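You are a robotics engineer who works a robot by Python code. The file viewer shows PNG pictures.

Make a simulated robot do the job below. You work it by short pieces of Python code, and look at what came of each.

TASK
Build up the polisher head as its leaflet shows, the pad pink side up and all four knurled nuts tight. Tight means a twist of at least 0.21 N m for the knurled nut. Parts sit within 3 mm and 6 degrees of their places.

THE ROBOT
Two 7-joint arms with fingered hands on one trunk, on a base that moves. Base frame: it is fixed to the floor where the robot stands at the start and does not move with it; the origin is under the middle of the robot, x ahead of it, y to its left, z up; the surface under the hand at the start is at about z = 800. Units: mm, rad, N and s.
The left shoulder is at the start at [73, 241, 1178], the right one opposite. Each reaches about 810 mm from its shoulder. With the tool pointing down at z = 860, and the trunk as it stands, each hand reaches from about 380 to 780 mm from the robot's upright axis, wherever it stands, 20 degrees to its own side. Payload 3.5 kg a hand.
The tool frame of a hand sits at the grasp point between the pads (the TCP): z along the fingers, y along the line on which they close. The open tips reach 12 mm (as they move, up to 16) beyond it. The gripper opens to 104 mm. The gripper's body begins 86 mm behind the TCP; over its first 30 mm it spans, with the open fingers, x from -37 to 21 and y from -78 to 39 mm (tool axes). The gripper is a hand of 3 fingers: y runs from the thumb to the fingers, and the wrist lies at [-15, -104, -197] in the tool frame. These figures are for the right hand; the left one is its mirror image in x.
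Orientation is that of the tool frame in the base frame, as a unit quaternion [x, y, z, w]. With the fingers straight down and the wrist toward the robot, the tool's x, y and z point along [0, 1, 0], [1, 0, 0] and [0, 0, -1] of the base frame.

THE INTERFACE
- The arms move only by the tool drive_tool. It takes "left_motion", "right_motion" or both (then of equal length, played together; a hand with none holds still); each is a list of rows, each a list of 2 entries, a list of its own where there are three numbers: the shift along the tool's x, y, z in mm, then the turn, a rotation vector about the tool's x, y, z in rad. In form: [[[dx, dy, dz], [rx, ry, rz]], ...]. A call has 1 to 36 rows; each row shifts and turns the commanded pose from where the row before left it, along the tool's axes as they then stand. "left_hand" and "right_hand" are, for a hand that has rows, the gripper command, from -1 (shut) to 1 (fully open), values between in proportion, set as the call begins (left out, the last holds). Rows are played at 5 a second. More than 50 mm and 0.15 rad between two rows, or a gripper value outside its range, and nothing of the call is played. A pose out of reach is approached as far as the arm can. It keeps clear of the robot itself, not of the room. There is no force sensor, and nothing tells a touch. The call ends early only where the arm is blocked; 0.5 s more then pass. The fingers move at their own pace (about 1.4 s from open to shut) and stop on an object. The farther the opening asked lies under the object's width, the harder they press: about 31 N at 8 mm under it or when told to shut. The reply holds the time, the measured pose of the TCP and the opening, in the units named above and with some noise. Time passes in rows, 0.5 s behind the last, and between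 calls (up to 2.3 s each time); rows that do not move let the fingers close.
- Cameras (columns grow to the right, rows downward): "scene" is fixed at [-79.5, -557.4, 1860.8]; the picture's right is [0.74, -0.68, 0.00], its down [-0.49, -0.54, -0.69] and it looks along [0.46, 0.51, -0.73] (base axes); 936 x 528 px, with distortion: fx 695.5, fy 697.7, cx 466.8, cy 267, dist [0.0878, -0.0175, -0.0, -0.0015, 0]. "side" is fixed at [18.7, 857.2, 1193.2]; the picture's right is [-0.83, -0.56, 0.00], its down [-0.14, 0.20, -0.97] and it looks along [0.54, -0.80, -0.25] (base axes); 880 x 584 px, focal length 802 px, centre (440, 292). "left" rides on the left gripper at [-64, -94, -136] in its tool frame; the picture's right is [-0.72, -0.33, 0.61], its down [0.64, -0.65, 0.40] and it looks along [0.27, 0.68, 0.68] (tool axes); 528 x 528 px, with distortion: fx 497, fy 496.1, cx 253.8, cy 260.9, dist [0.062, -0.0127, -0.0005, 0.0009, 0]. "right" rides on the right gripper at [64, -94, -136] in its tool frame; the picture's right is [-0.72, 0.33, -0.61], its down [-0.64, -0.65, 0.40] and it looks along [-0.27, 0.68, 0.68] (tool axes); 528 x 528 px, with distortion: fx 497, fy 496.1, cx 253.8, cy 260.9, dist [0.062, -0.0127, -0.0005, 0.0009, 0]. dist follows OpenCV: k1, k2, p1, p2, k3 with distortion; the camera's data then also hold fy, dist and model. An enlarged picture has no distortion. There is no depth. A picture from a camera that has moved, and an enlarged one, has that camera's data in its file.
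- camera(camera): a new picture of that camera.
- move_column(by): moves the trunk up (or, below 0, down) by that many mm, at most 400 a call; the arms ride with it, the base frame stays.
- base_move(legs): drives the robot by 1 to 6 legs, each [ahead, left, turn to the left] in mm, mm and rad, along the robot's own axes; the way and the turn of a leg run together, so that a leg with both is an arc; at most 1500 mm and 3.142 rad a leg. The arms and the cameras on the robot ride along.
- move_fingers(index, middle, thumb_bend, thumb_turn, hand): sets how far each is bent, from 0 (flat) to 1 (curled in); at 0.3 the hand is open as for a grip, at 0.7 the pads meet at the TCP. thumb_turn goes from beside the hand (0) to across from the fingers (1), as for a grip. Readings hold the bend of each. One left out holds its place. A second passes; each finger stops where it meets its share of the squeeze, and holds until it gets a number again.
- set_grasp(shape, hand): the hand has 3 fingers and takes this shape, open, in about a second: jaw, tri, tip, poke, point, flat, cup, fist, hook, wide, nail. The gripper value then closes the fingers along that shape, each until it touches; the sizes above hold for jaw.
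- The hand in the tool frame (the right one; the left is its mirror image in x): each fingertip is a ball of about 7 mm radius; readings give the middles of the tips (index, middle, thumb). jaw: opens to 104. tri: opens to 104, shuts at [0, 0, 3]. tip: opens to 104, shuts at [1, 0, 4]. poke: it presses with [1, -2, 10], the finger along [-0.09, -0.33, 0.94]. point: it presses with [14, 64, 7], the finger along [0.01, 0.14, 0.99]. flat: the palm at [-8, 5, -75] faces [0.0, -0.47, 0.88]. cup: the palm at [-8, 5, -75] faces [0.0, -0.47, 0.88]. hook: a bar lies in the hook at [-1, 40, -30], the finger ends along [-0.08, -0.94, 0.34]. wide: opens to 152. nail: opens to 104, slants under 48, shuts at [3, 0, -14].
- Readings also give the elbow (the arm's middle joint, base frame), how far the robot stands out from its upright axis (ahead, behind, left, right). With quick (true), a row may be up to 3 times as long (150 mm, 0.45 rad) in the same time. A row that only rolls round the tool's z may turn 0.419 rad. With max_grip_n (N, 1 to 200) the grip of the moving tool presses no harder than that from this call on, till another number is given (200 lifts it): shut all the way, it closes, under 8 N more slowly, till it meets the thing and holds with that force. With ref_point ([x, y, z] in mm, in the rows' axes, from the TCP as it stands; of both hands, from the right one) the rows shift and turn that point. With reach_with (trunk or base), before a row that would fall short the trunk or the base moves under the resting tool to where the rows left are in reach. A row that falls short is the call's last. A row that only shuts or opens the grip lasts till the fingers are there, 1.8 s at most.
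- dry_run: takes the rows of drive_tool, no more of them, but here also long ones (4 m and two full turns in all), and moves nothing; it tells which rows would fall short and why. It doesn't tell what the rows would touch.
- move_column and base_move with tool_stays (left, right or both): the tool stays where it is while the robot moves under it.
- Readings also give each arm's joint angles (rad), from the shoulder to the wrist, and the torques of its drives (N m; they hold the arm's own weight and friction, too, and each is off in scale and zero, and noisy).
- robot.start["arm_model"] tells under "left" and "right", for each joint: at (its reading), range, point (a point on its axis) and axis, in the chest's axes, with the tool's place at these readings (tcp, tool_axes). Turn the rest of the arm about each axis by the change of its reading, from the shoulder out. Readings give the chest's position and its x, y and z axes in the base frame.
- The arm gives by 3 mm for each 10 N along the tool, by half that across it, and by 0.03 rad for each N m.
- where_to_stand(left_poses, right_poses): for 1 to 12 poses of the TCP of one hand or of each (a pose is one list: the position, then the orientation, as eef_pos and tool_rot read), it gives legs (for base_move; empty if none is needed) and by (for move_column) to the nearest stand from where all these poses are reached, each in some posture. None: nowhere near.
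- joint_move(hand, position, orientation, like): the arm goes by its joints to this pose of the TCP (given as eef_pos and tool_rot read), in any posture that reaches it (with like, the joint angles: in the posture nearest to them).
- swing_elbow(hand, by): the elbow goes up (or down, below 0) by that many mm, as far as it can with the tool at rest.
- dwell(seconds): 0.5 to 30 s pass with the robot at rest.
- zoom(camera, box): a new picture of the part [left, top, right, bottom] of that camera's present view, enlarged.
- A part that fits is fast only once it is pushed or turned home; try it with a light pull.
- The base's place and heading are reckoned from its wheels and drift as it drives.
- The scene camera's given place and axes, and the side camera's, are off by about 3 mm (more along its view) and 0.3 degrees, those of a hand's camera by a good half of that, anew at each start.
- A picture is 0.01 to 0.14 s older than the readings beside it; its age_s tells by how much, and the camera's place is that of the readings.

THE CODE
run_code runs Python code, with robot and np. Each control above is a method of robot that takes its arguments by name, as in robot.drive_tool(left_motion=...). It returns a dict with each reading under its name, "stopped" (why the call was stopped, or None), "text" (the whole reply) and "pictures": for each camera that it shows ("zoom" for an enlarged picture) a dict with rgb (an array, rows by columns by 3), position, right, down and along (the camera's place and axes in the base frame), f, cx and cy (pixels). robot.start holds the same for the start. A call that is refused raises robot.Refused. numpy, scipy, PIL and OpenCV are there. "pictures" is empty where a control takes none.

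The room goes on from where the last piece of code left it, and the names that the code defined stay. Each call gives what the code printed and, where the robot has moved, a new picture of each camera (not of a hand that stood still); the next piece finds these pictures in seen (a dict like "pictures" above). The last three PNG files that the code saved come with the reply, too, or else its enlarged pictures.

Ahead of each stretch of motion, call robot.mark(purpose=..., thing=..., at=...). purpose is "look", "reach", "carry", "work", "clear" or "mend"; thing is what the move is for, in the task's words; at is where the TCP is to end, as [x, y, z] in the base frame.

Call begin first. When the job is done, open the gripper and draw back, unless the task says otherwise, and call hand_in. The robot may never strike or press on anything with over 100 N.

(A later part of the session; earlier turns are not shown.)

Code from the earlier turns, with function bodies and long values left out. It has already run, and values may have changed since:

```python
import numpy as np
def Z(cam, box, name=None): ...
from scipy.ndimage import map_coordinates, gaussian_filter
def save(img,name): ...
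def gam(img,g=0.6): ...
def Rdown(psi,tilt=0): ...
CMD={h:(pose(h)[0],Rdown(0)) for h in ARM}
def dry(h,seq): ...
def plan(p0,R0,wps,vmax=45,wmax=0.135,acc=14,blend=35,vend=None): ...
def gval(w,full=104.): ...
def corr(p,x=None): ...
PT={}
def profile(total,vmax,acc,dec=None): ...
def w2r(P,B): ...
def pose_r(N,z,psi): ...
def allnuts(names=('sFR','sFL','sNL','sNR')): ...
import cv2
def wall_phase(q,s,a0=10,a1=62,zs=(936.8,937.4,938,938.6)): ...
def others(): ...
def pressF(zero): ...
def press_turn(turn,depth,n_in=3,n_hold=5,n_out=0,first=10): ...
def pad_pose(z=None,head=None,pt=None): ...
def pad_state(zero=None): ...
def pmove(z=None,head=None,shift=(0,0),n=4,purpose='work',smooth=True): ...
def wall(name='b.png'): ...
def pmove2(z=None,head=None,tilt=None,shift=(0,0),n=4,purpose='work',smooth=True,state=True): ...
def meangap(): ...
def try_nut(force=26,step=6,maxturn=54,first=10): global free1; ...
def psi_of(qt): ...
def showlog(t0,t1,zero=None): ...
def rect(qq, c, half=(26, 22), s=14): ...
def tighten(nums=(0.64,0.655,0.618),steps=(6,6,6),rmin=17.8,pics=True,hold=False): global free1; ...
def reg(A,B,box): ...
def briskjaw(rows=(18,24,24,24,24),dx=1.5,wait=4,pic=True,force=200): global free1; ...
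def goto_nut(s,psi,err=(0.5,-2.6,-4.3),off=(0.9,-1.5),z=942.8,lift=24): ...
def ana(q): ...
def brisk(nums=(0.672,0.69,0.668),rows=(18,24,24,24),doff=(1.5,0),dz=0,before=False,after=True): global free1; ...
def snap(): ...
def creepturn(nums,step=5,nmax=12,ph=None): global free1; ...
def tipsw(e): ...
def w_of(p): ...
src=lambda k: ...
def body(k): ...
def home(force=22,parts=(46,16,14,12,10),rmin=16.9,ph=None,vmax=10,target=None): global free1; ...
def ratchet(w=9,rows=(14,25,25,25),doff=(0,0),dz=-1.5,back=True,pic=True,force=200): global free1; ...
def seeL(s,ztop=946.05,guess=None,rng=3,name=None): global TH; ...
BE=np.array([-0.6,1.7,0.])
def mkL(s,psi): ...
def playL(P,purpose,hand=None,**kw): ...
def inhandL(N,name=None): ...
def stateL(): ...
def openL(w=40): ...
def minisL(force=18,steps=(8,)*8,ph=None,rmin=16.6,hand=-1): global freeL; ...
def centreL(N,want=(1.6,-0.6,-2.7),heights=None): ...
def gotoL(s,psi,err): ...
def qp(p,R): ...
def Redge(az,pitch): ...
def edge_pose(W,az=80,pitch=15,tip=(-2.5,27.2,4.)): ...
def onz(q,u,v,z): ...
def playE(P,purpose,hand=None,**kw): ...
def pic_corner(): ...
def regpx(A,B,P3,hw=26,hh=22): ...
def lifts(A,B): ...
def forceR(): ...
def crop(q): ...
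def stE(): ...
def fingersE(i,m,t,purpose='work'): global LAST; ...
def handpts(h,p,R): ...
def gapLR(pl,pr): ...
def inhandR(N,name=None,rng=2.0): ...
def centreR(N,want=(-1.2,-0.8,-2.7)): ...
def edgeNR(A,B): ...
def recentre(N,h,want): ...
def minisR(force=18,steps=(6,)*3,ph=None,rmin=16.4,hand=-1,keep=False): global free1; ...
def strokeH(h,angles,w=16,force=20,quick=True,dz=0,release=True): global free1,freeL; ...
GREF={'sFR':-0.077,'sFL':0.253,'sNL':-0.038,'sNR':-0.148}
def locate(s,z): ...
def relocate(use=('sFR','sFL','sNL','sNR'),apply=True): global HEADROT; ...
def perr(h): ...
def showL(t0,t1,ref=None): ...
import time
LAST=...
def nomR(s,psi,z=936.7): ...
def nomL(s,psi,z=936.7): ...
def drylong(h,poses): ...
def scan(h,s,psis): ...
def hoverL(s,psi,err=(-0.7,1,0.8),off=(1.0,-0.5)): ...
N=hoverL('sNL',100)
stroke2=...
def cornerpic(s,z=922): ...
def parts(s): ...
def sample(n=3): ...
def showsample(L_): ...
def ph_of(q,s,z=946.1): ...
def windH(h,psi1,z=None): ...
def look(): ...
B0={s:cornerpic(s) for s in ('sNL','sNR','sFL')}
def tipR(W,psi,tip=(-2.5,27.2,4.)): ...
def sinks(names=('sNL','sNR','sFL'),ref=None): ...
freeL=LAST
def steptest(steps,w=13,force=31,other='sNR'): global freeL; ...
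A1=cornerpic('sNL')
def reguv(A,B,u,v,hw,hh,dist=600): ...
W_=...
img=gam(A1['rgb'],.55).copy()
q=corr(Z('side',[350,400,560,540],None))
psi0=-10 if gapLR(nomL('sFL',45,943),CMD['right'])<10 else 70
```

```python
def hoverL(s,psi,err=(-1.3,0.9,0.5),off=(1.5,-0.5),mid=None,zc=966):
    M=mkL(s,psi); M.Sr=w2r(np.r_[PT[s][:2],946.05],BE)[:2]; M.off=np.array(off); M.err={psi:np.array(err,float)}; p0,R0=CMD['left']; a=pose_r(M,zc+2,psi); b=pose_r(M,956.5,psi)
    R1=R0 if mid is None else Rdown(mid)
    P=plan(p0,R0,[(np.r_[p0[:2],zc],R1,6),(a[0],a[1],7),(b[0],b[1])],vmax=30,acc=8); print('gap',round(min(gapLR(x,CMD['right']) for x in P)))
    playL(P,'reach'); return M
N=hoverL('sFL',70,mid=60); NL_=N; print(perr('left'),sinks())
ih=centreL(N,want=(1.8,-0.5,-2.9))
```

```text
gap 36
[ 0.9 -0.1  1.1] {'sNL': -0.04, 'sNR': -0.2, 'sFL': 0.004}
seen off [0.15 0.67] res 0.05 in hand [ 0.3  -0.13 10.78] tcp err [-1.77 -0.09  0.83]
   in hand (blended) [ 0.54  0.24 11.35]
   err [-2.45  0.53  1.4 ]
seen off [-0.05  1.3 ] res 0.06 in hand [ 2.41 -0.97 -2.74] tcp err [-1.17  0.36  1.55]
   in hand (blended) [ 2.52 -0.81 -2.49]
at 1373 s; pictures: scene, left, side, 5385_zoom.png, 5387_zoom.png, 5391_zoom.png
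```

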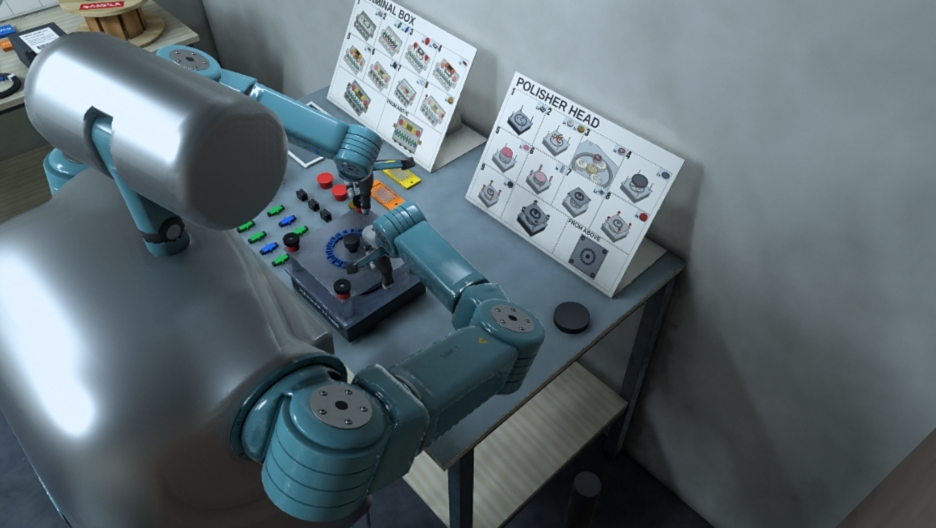

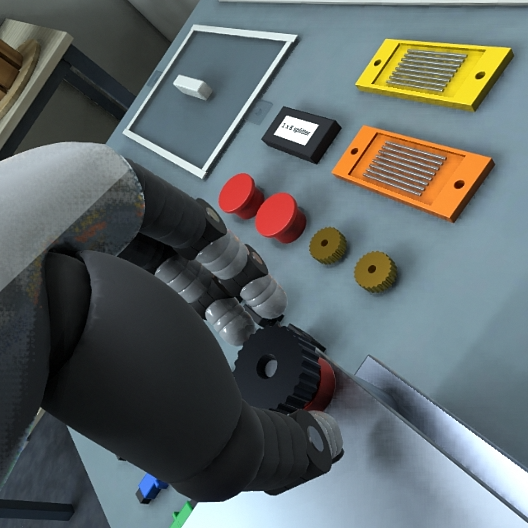

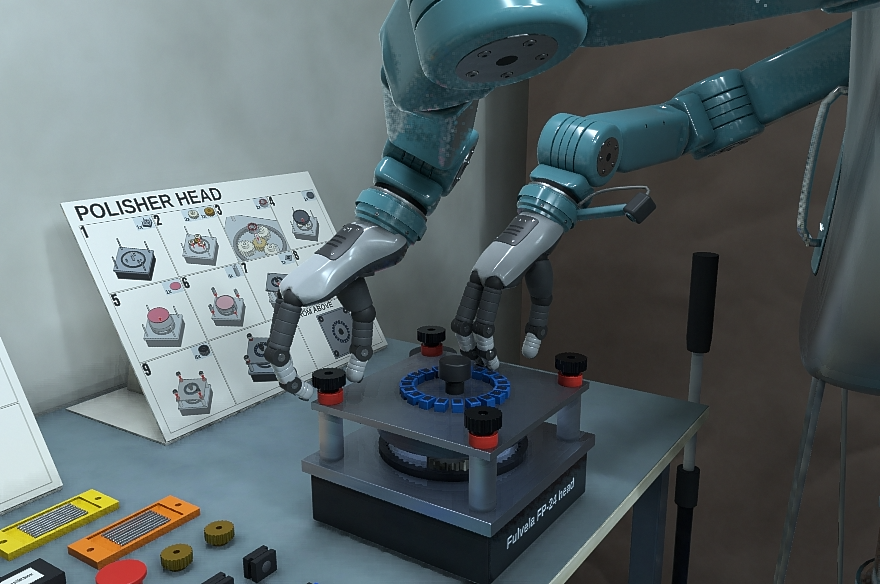

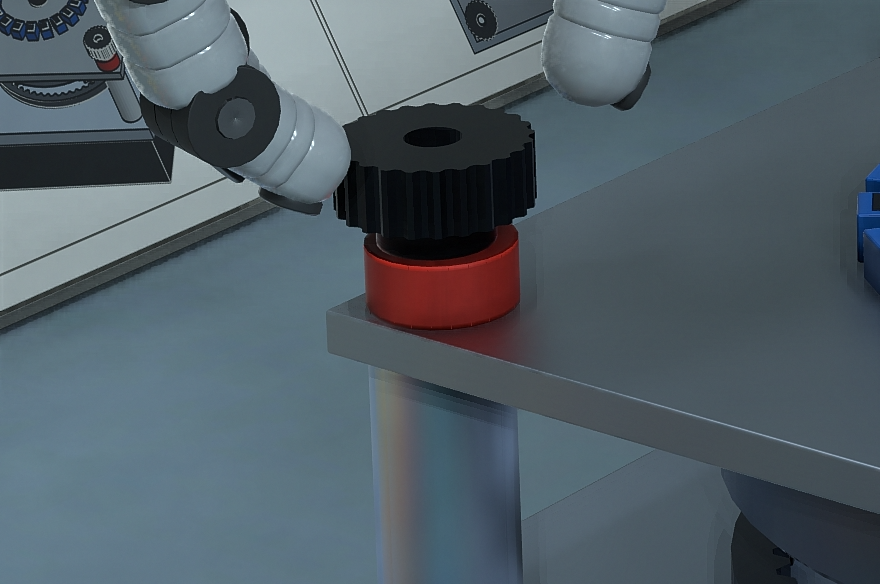

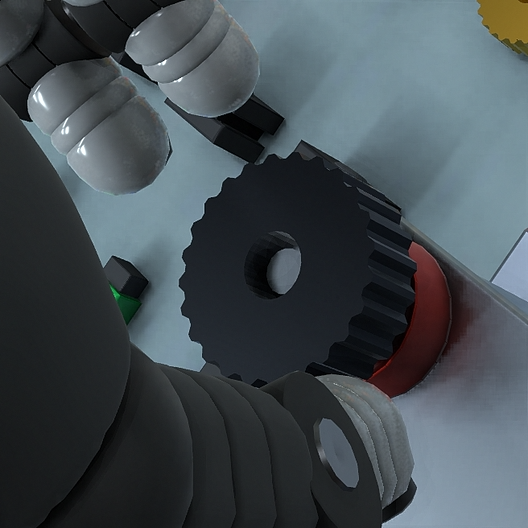

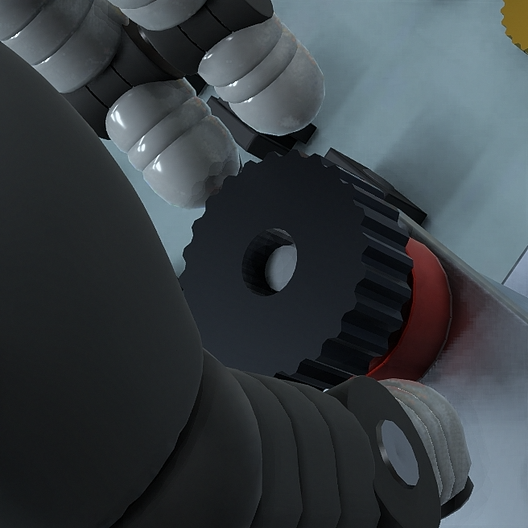

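```python
A0=allnuts(); AFR=cornerpic('sFR')
recentre(N,'left',(1.8,-0.5,-3.2)); freeL=LAST
playL([pose_r(N,N.z,N.psi)]*2,'work',hand=gval(17),max_grip_n=18); w,c_,r_=stateL(); print(perr('left'),LAST['left_bend'])
qh=snap(); sk=sinks(); print(sk)
if r_<17 or perr('left')[2]>5:
    if LAST['left_fingertips'][2][1]<-7: openL(); print('let go')
save(gam(qh['rgb'],.6),'held.png')
```

```text
1373.3 {'sFR': (np.float64(-0.159), (5.3, 0.156)), 'sFL': (np.float64(0.16), (6.0, 0.17)), 'sNL': (np.float64(-0.105), (1.5, 0.169)), 'sNR': (np.float64(-0.3), (8.6, 0.17))}
seen off [0.15 1.3 ] res 0.06 in hand [ 2.23 -0.9  -2.74] tcp err [-1.17  0.36  1.55]
   in hand (blended) [ 2.35 -0.73 -2.47]
   err {70: [-1.9, 0.6, 1.8]}
1375.2 psi 70 [[-6.5, 8.2, 1.7], [12.7, 15.1, 2.6], [-1.6, -1.4, -3.7]] w 16.8 | F [ 4. -2. 20.] Mz -0.02 [4.5 7.8] 11.0
[-1.9  0.2 12.1] [0.71, 0.65, 0.79, 1.0]
{'sNL': -0.04, 'sNR': -0.201, 'sFL': 0.073}
at 1375 s; pictures: scene, left, side, held.png
```

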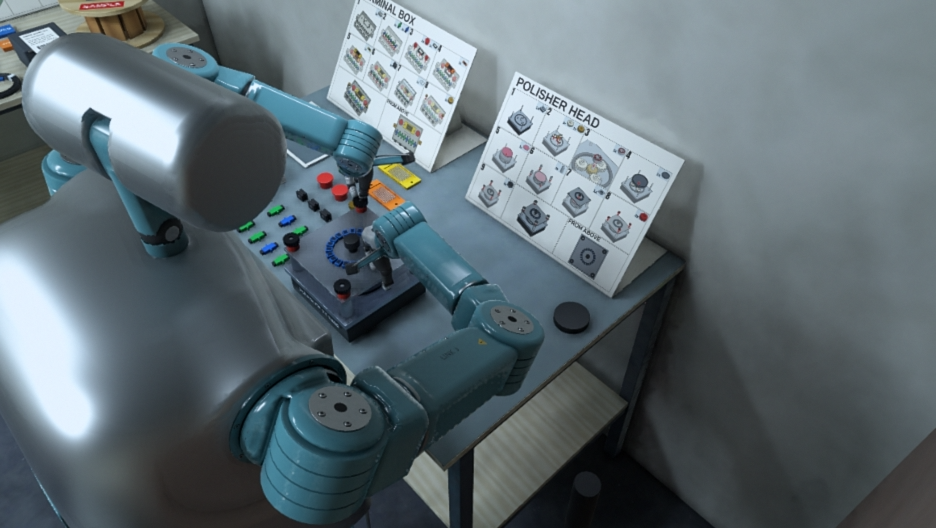

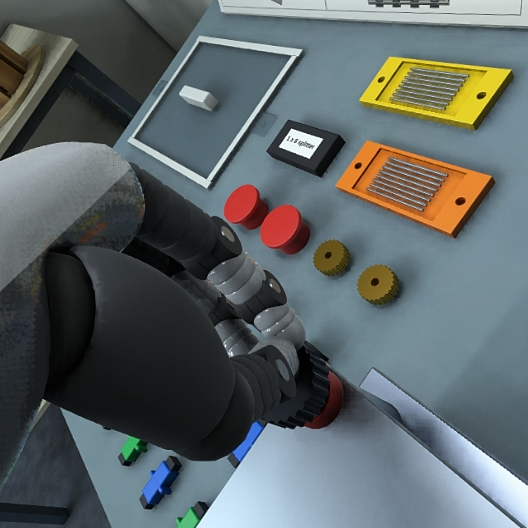

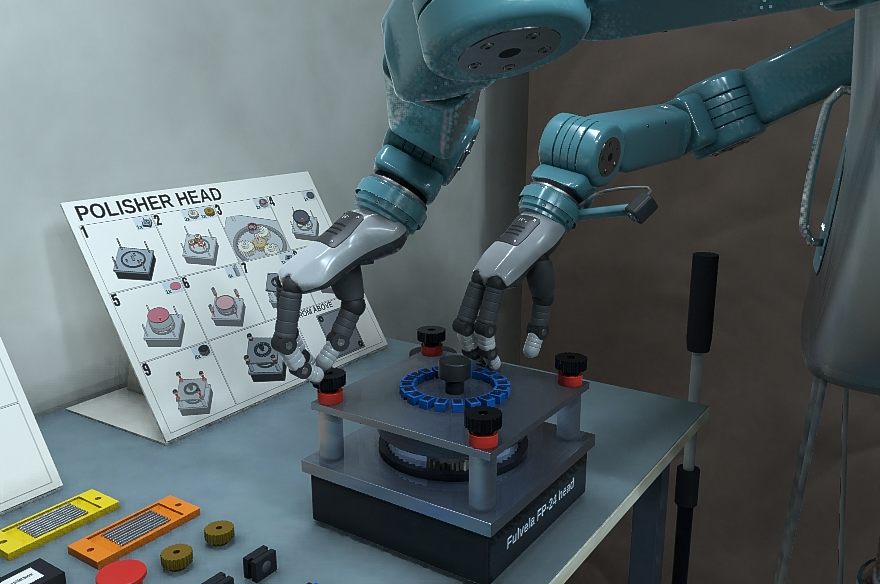

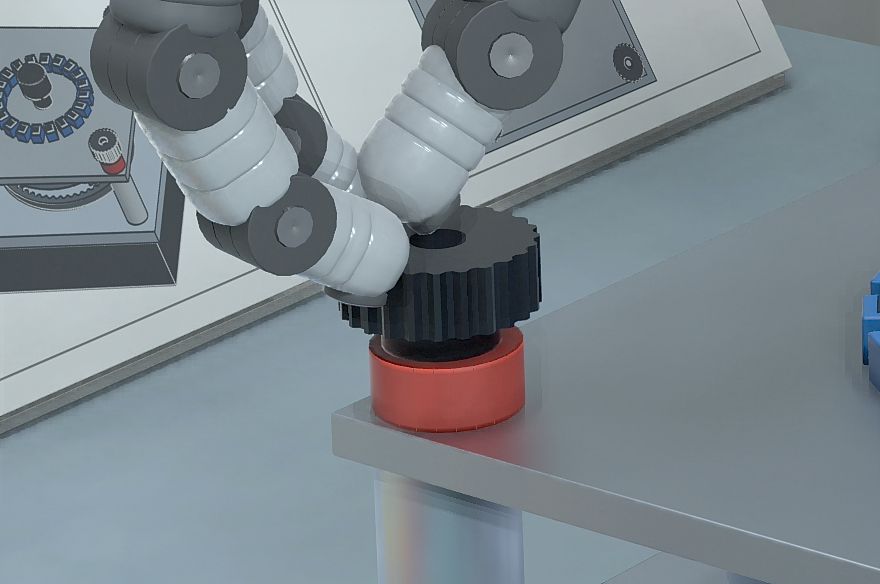

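```python
p0,R0=CMD['left']
playL([(p0+[0,0,h],R0) for h in (7,15,20,22)],'mend'); print(perr('left'),LAST['left_fingertips'])
t=time.time(); playL([pose_r(N,N.z+h,N.psi) for h in (22,20,17)],'mend',hand=gval(40),max_grip_n=200); print('wall, plate touched',round(time.time()-t,1),LAST['clock'],perr('left'))
playE([tipR([405,200-(z-925)*.5,z],70) for z in (930,940,950)],'clear')
ih=inhandL(N); R=CMD['left'][1]; cur=R.T@(np.r_[N.Sr,946.05]-CMD['left'][0]); N.err={70:R@(cur-ih)}; print(N.err)
t=time.time(); playL([pose_r(N,N.z+h,N.psi) for h in (10,3,0)],'reach'); print('wall, nothing touched',round(time.time()-t,1),LAST['clock'],perr('left'))
allnuts(); print(inhandL(N))
```

```text
[ 2.3  0.8 -0. ] [[-6.2, 15.2, 4.0], [11.1, 15.4, 3.9], [0.3, -15.6, 3.2]]
wall, plate touched 12.0 1377.8 [1.1 0.3 0.3]
seen off [0.01 0.88] res 0.05 in hand [ 1.46 -1.66 12.62] tcp err [-1.18  1.    0.65]
   in hand (blended) [ 1.65 -1.36 13.08]
{70: array([-1.7 ,  1.42,  1.11])}
wall, nothing touched 0.9 1379.7 [ 1.1 -2.   0.5]
1379.7 {'sFR': (np.float64(-0.1), (5.3, 0.167)), 'sFL': (np.float64(0.273), (7.1, 0.166)), 'sNL': (np.float64(-0.039), (1.5, 0.171)), 'sNR': (np.float64(-0.102), (8.6, 0.178))}
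seen off [-0.04  1.49] res 0.06 in hand [ 2.36  1.12 -4.26] tcp err [-1.18 -0.52  0.06]
   in hand (blended) [ 2.43  1.22 -4.09]
[ 2.43  1.22 -4.09]
at 1380 s; pictures: scene, right, left, side, 5442_zoom.png, 5444_zoom.png, 5446_zoom.png
```

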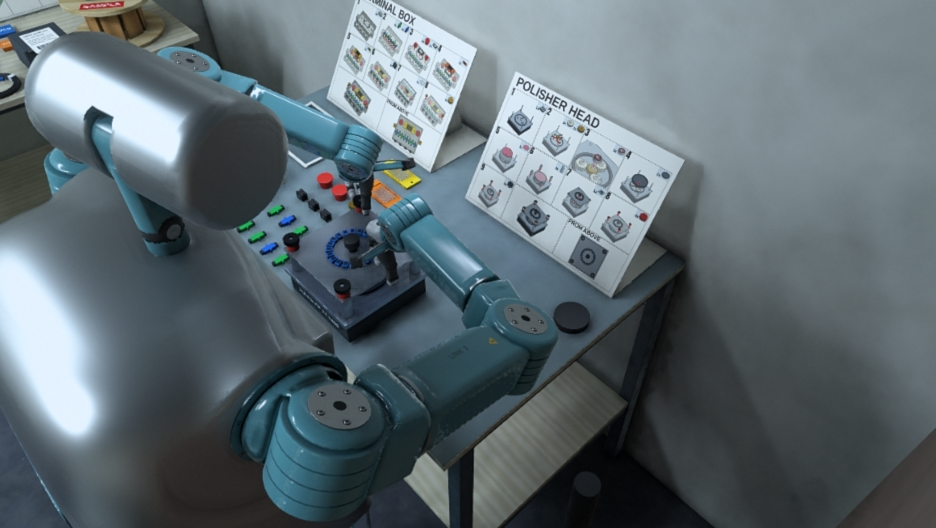

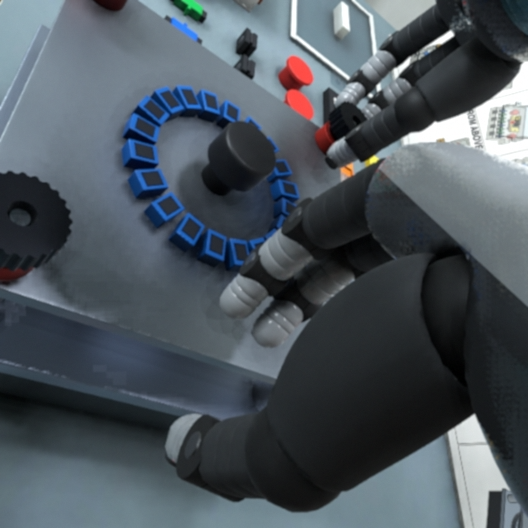

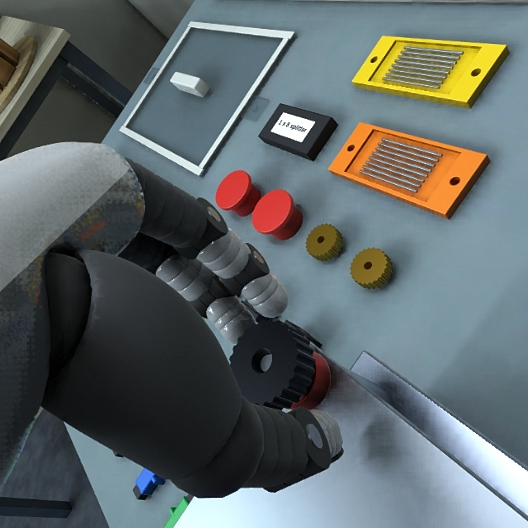

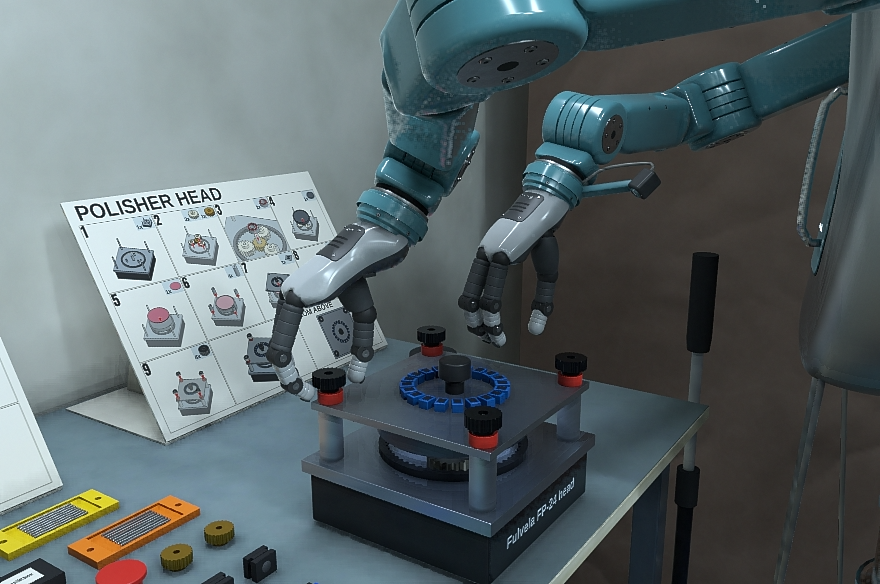

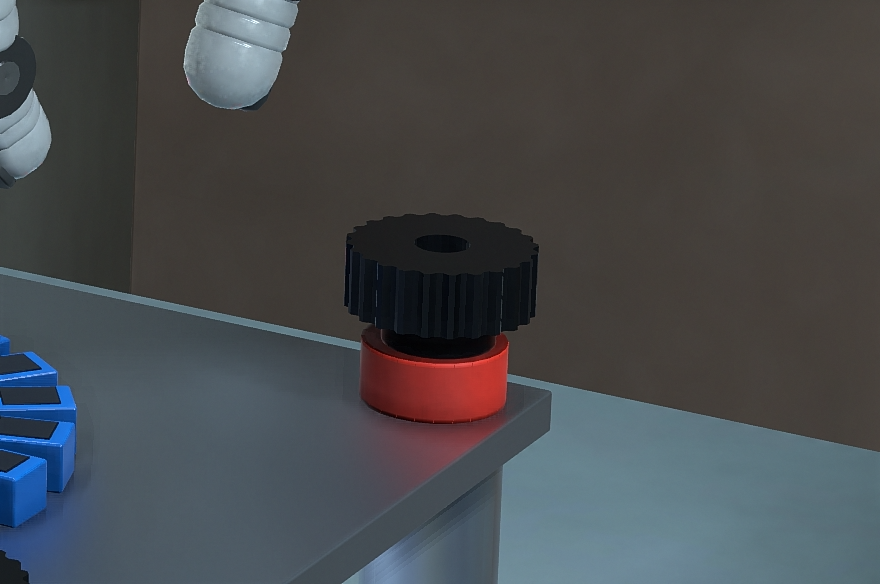

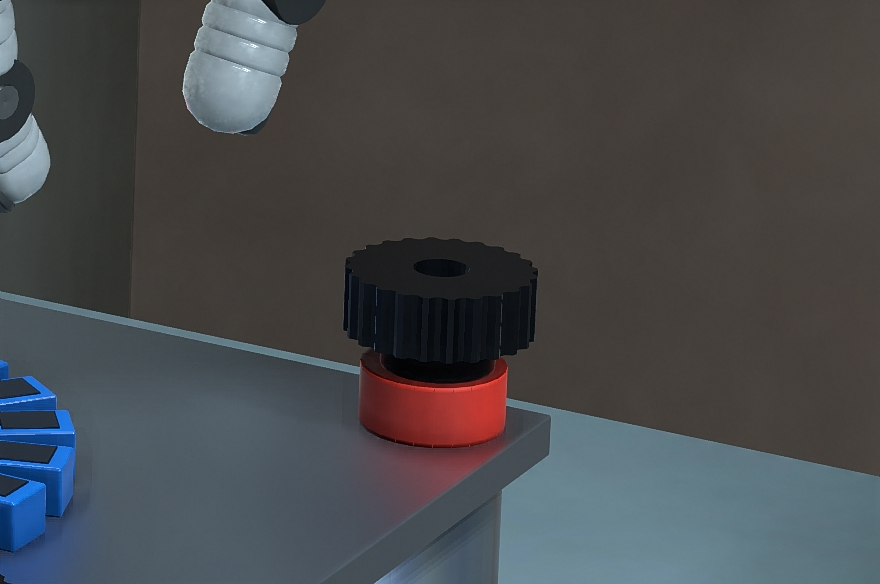

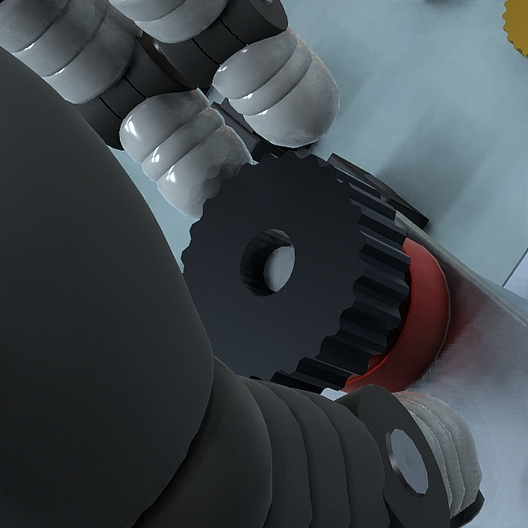

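```python
B0={s:cornerpic(s) for s in ('sNL','sNR','sFL','sFR')}
recentre(N,'left',(1.8,-0.5,-3.2)); freeL=LAST
t=time.time(); playL([pose_r(N,N.z,N.psi)]*2,'work',hand=gval(17),max_grip_n=18); print('wall',round(time.time()-t,1)); w,c_,r_=stateL(); print(perr('left'),LAST['left_bend'])
qh=snap(); print(sinks(('sNR','sNL','sFR','sFL','sNR')))
if r_<17 or perr('left')[2]>5:
    if LAST['left_fingertips'][2][1]<-7: openL(); print('let go')
else:
    t=time.time(); playL([pose_r(N,N.z,N.psi-x) for x in (6,16,26,32)],'work',quick=True); N.psi-=32; print('wall',round(time.time()-t,1)); stateL(); print(perr('left'),sinks(('sNR','sNL','sFR','sFL')),ana(snap()))
save(gam(qh['rgb'],.6),'held.png')
```

```text
seen off [-0.04  1.49] res 0.05 in hand [ 2.36  1.12 -4.26] tcp err [-1.18 -0.52  0.06]
   in hand (blended) [ 2.43  1.22 -4.09]
   err {70: [-1.7, -0.4, 0.2]}
wall 2.4
1380.6 psi 70 [[-6.4, 17.4, 3.7], [11.4, 16.2, 3.8], [-0.2, -19.9, 3.2]] w 22.2 | F [-1.  1. -1.] Mz -0.07 [ 1.3 -0.5] 19.5
[ 0.4 -1.4 -0.5] [0.63, 0.63, 0.61, 1.0]
{'sNR': 0.001, 'sNL': -0.001, 'sFR': -0.004, 'sFL': 0.001}
wall 5.0
1382.0 psi 38 [[-5.9, 16.2, 3.3], [11.6, 14.4, 2.9], [-0.2, -19.9, 3.2]] w 20.2 | F [ 0.  3. -2.] Mz 0.04 [ 1.2 -1.2] 18.8
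[ 0.1 -1.1 -0.2] {'sNR': 0.001, 'sNL': 0.002, 'sFR': -0.004, 'sFL': -0.105} (np.float64(0.165), 7.3, np.float64(0.16))
at 1382 s; pictures: scene, left, side, held.png
```

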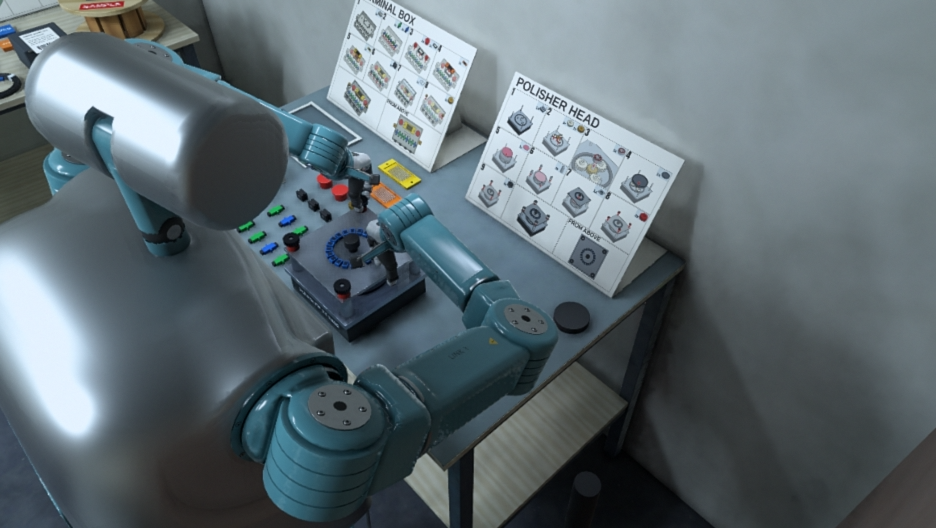

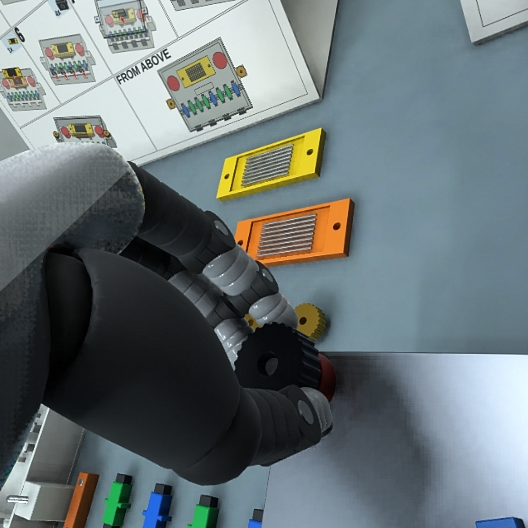

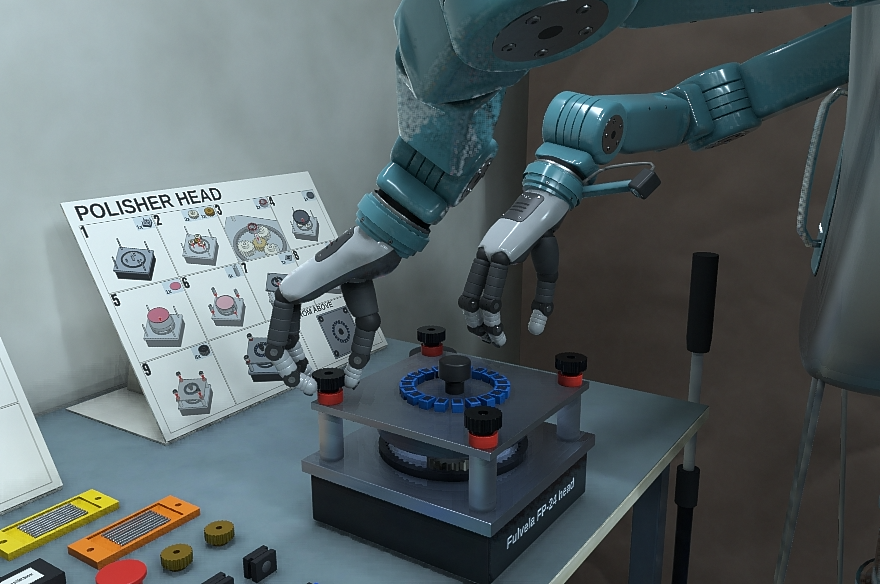

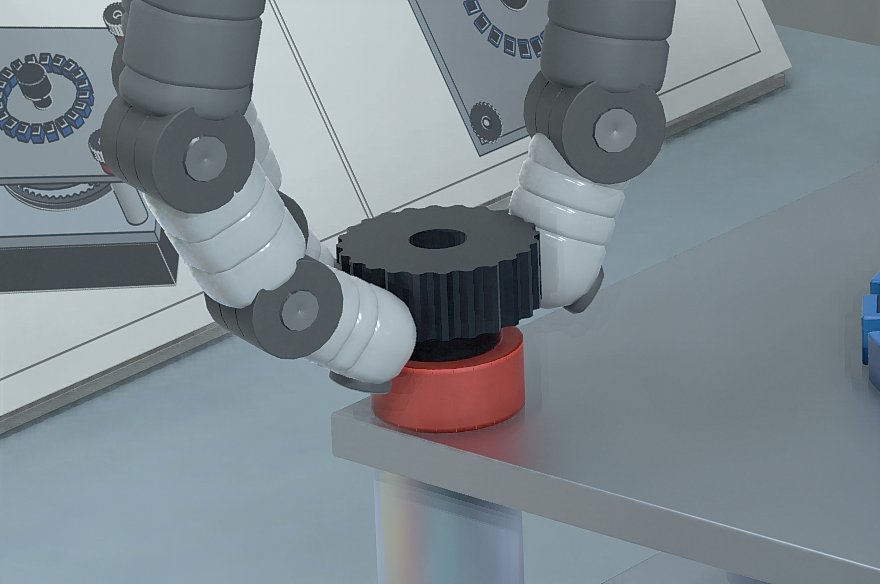

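```python
N.err={70:N.err[70],-15:np.array([-0.3,0.6,0.2])}
playL([pose_r(N,N.z,38-x) for x in profile(50,20,8)],'work',quick=True); N.psi=-12; stateL(); print(perr('left'),sinks(('sNR','sFL')))
openL(); print(ana(snap())); N.err.pop(-15); recentre(N,'left',(1.3,-0.5,-3.2))
windH('left',100,946.05-4.8); recentre(N,'left',(1.3,-0.5,-4.8)); print(min(gapLR(pose_r(N,N.z,p),CMD['right']) for p in range(-12,101,8)))
```

```text
1383.7 psi -12 [[-6.2, 12.8, 3.3], [11.0, 13.0, 3.2], [-0.8, -14.6, 2.3]] w 17.1 | F [2. 1. 1.] Mz -0.05 [2.5 0.3] 15.3
[-0.4 -1.3  1. ] {'sNR': -0.051, 'sFL': -0.256}
(np.float64(0.031), 9.5, np.float64(0.13))
seen off [-0.45  0.77] res 0.05 in hand [ 1.72  0.82 -3.04] tcp err [-1.48 -0.02  0.37]
   in hand (blended) [ 1.76  0.88 -2.95]
   err {70: [-1.7, -0.4, 0.2], -12: [-1.7, 0.9, 0.5]}
seen off [0.47 0.33] res 0.02 in hand [ 0.84 -1.8  -5.52] tcp err [-1.3  -0.62 -0.51]
   in hand (blended) [ 1.2  -1.26 -4.68]
   err {70: [-1.7, -0.4, 0.2], -12: [-1.7, 0.9, 0.5], 100: [-1.9, 0.3, 0.3]}
15.4021088499954
at 1388 s; pictures: scene, left, side, 5476_zoom.png, 5478_zoom.png, 5482_zoom.png
```

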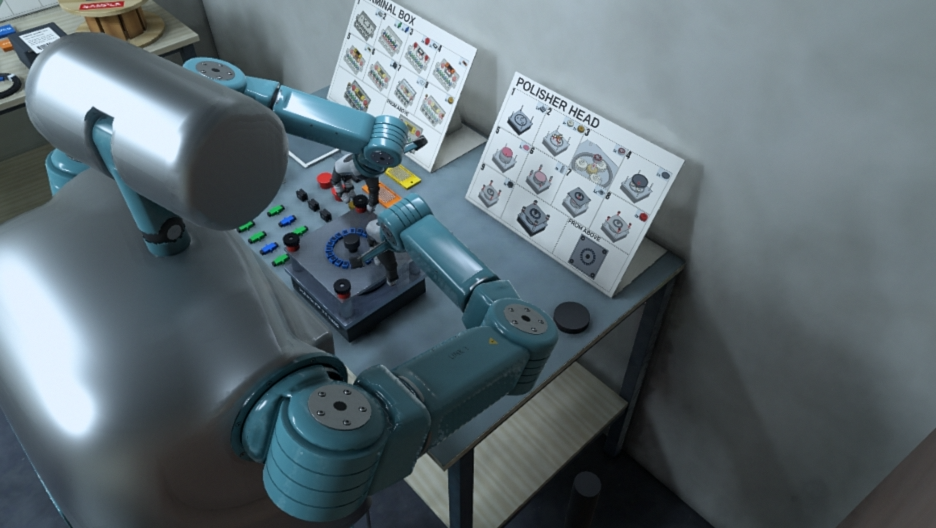

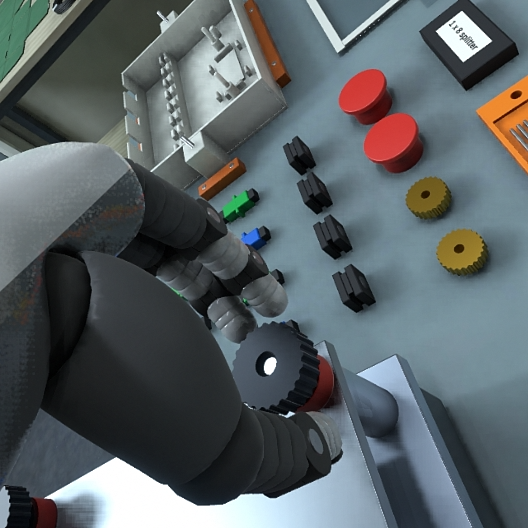

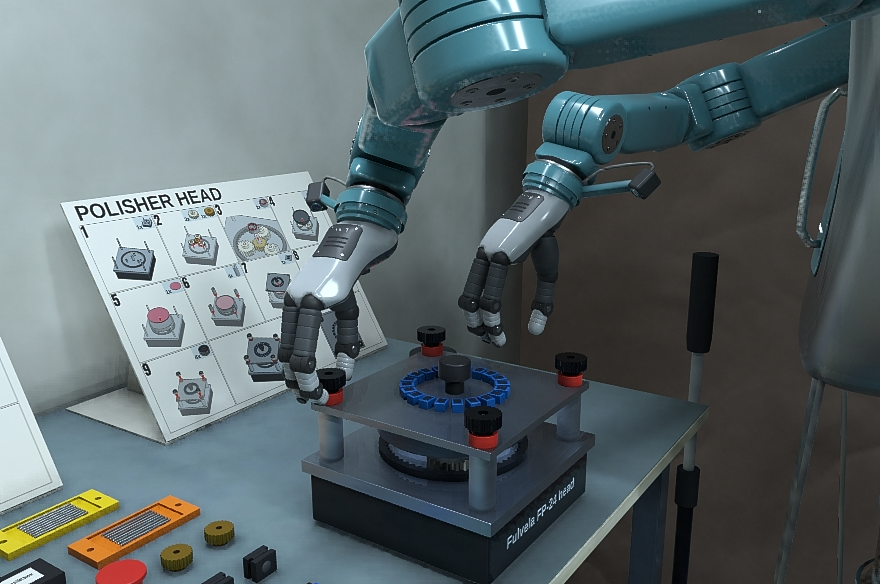

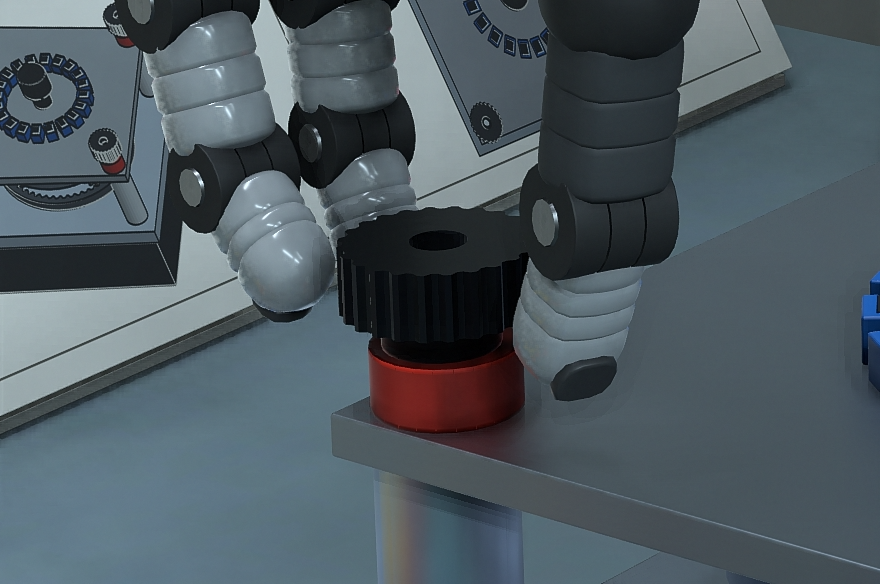

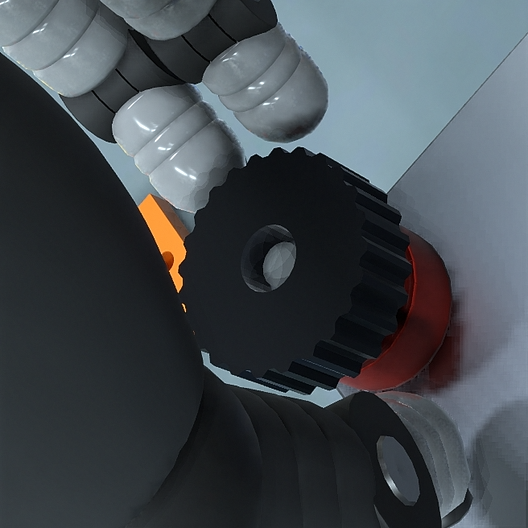

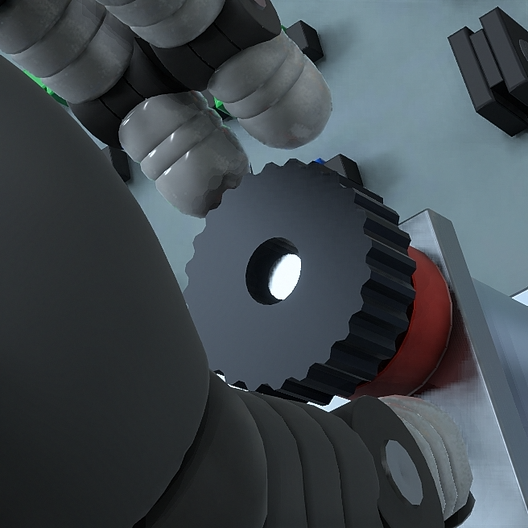

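```python
p0,R0=CMD['right']; playE([(p0+[0,-h,h*.3],R0) for h in (8,22,36,45)],'clear')   # more room between the hands
N.off=np.array([0.8,-0.5]); z0=N.z; N.z=946.05-9.2; playL([pose_r(N,z0+(N.z-z0)*t,N.psi) for t in (.5,1)],'reach'); recentre(N,'left',(0.8,-0.5,-9.2))
t=time.time(); S_=stroke2('left',(0,6,31.5,57,82.5,102),w=8); print('wall',round(time.time()-t,1)); save(gam(S_['held']['rgb'],.6),'held.png')
if 'released' in S_: relocate(use=('sFR','sNL','sNR'),apply=False); allnuts(); print(inhandL(N))
```

```text
seen off [0.81 1.12] res 0.04 in hand [ 1.07  0.07 -9.51] tcp err [-0.14 -0.81  0.04]
   in hand (blended) [ 1.36  0.5  -8.83]
   err {70: [-1.7, -0.4, 0.2], -12: [-1.7, 0.9, 0.5], 100: [-1.2, -0.6, 0.7]}
1391.6 psi -2 [[-5.8, 0.8, 0.5], [10.4, 14.8, 5.5], [1.1, -1.6, -1.5]] w 7.7 | F [19.  7. -7.] Mz -0.38 [1.  9.3] 10.9
   pose error [-13.6  -7.   -3.2]
thumb off: not opened
wall 20.1
at 1392 s; pictures: scene, right, left, side, held.png
```

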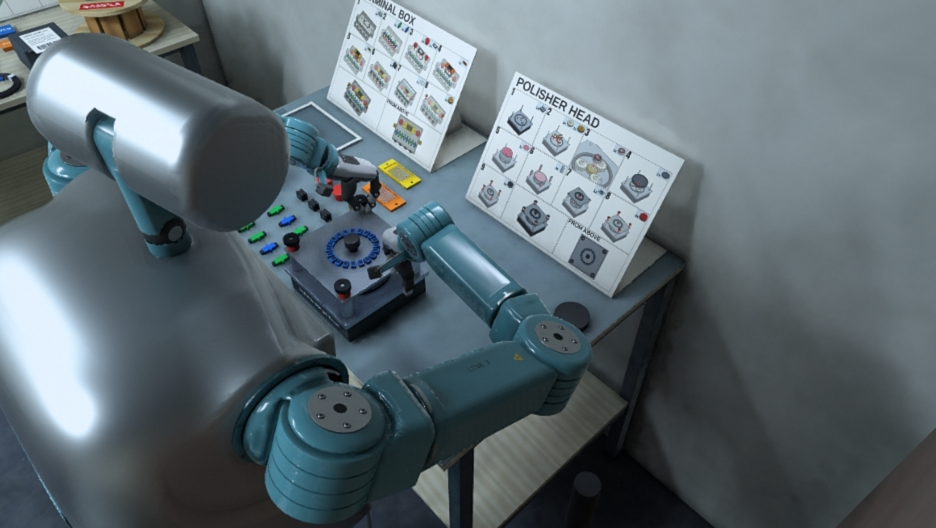

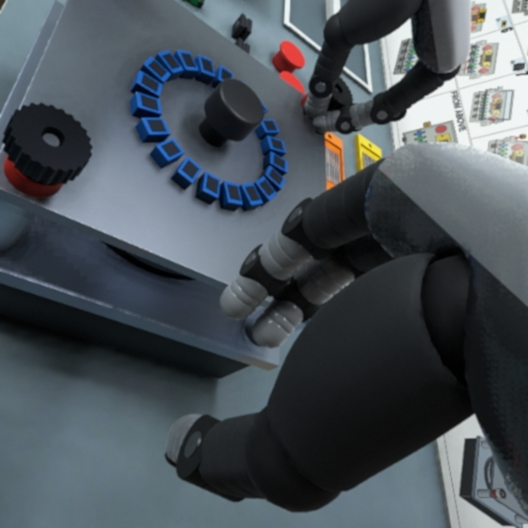

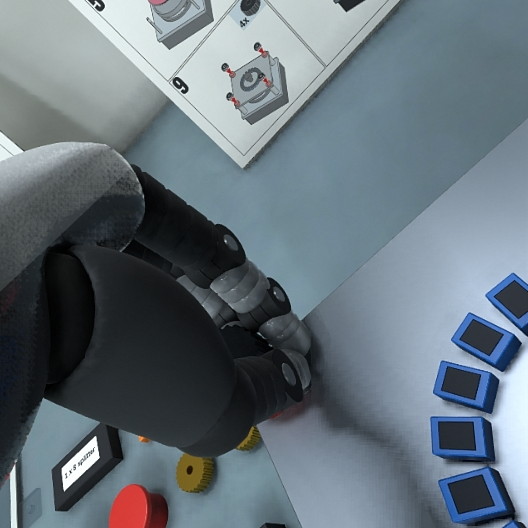

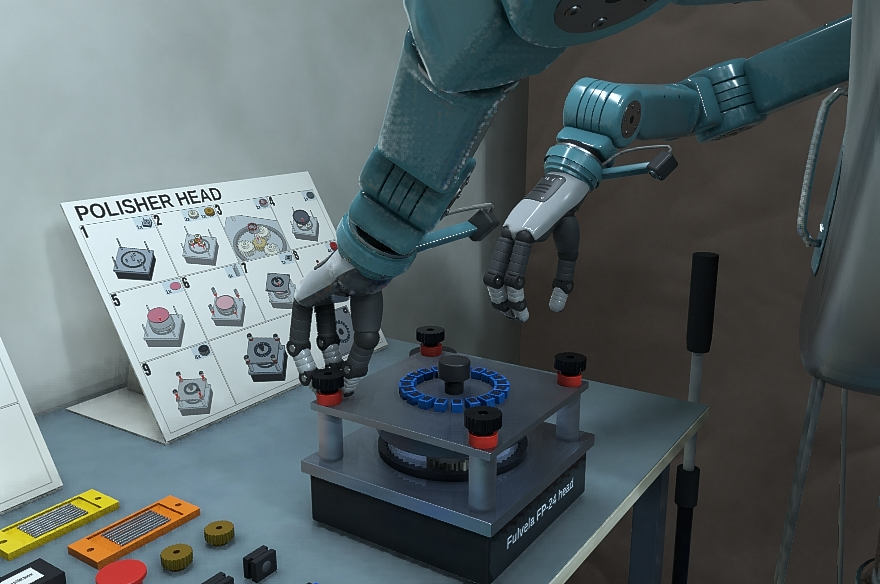

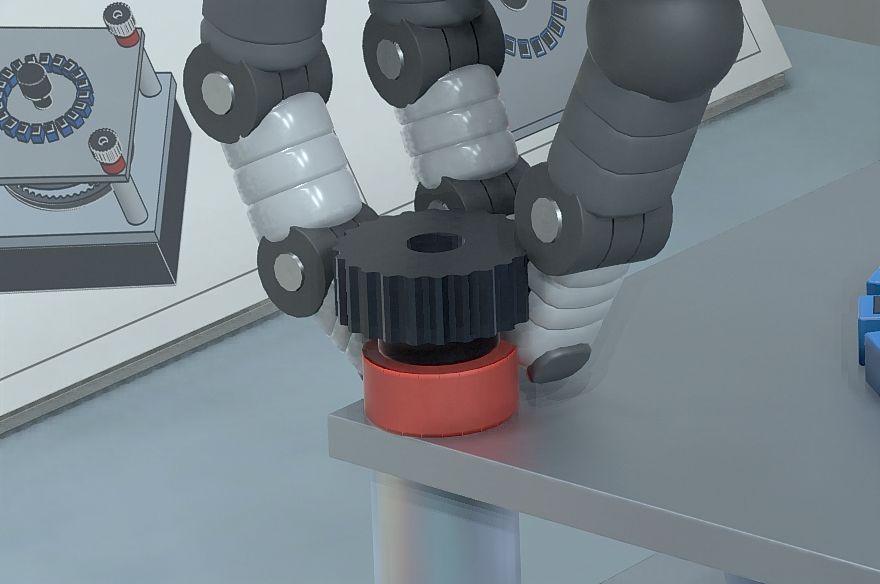

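```python
p0,R0=CMD['left']; s_=R0@np.array([-28,0,0.])
playL([(p0+s_*0.5,R0),(p0+s_*.9+[0,0,2],R0),(p0+s_+[0,0,10],R0),(p0+s_+[0,0,22],R0),(p0+s_*.7+[0,0,29],R0)],'mend'); print(perr('left'),LAST['left_fingertips'])
N.psi=20; b=pose_r(N,946.05+15,N.psi); p0,R0=CMD['left']; playL(plan(p0,R0,[b],vmax=20,acc=8),'mend',hand=gval(40),max_grip_n=200); print(perr('left'))
GREF.update(sFR=-0.1,sNL=-0.039,sNR=-0.102)
relocate(use=('sFR','sNL','sNR')); allnuts()
```

```text
[ 0.7 -1.  -0.6] [[-6.2, 11.6, 4.2], [12.0, 11.2, 4.2], [-0.4, -12.8, 2.9]]
[ 0.8 -0.4 -0.2]
shift [0.43 0.22] turn 0.22 deg fit [np.float64(0.07), np.float64(0.04), np.float64(0.1)] res [[-0.01, -0.0], [-0.0, 0.02], [0.02, -0.02]]
1394.8 {'sFR': (np.float64(-0.112), (6.2, 0.181)), 'sFL': (np.float64(-0.094), (3.6, 0.178)), 'sNL': (np.float64(-0.04), (2.3, 0.185)), 'sNR': (np.float64(-0.091), (9.3, 0.181))}
at 1395 s; pictures: scene, left, side, 5515_zoom.png, 5517_zoom.png, 5519_zoom.png
```

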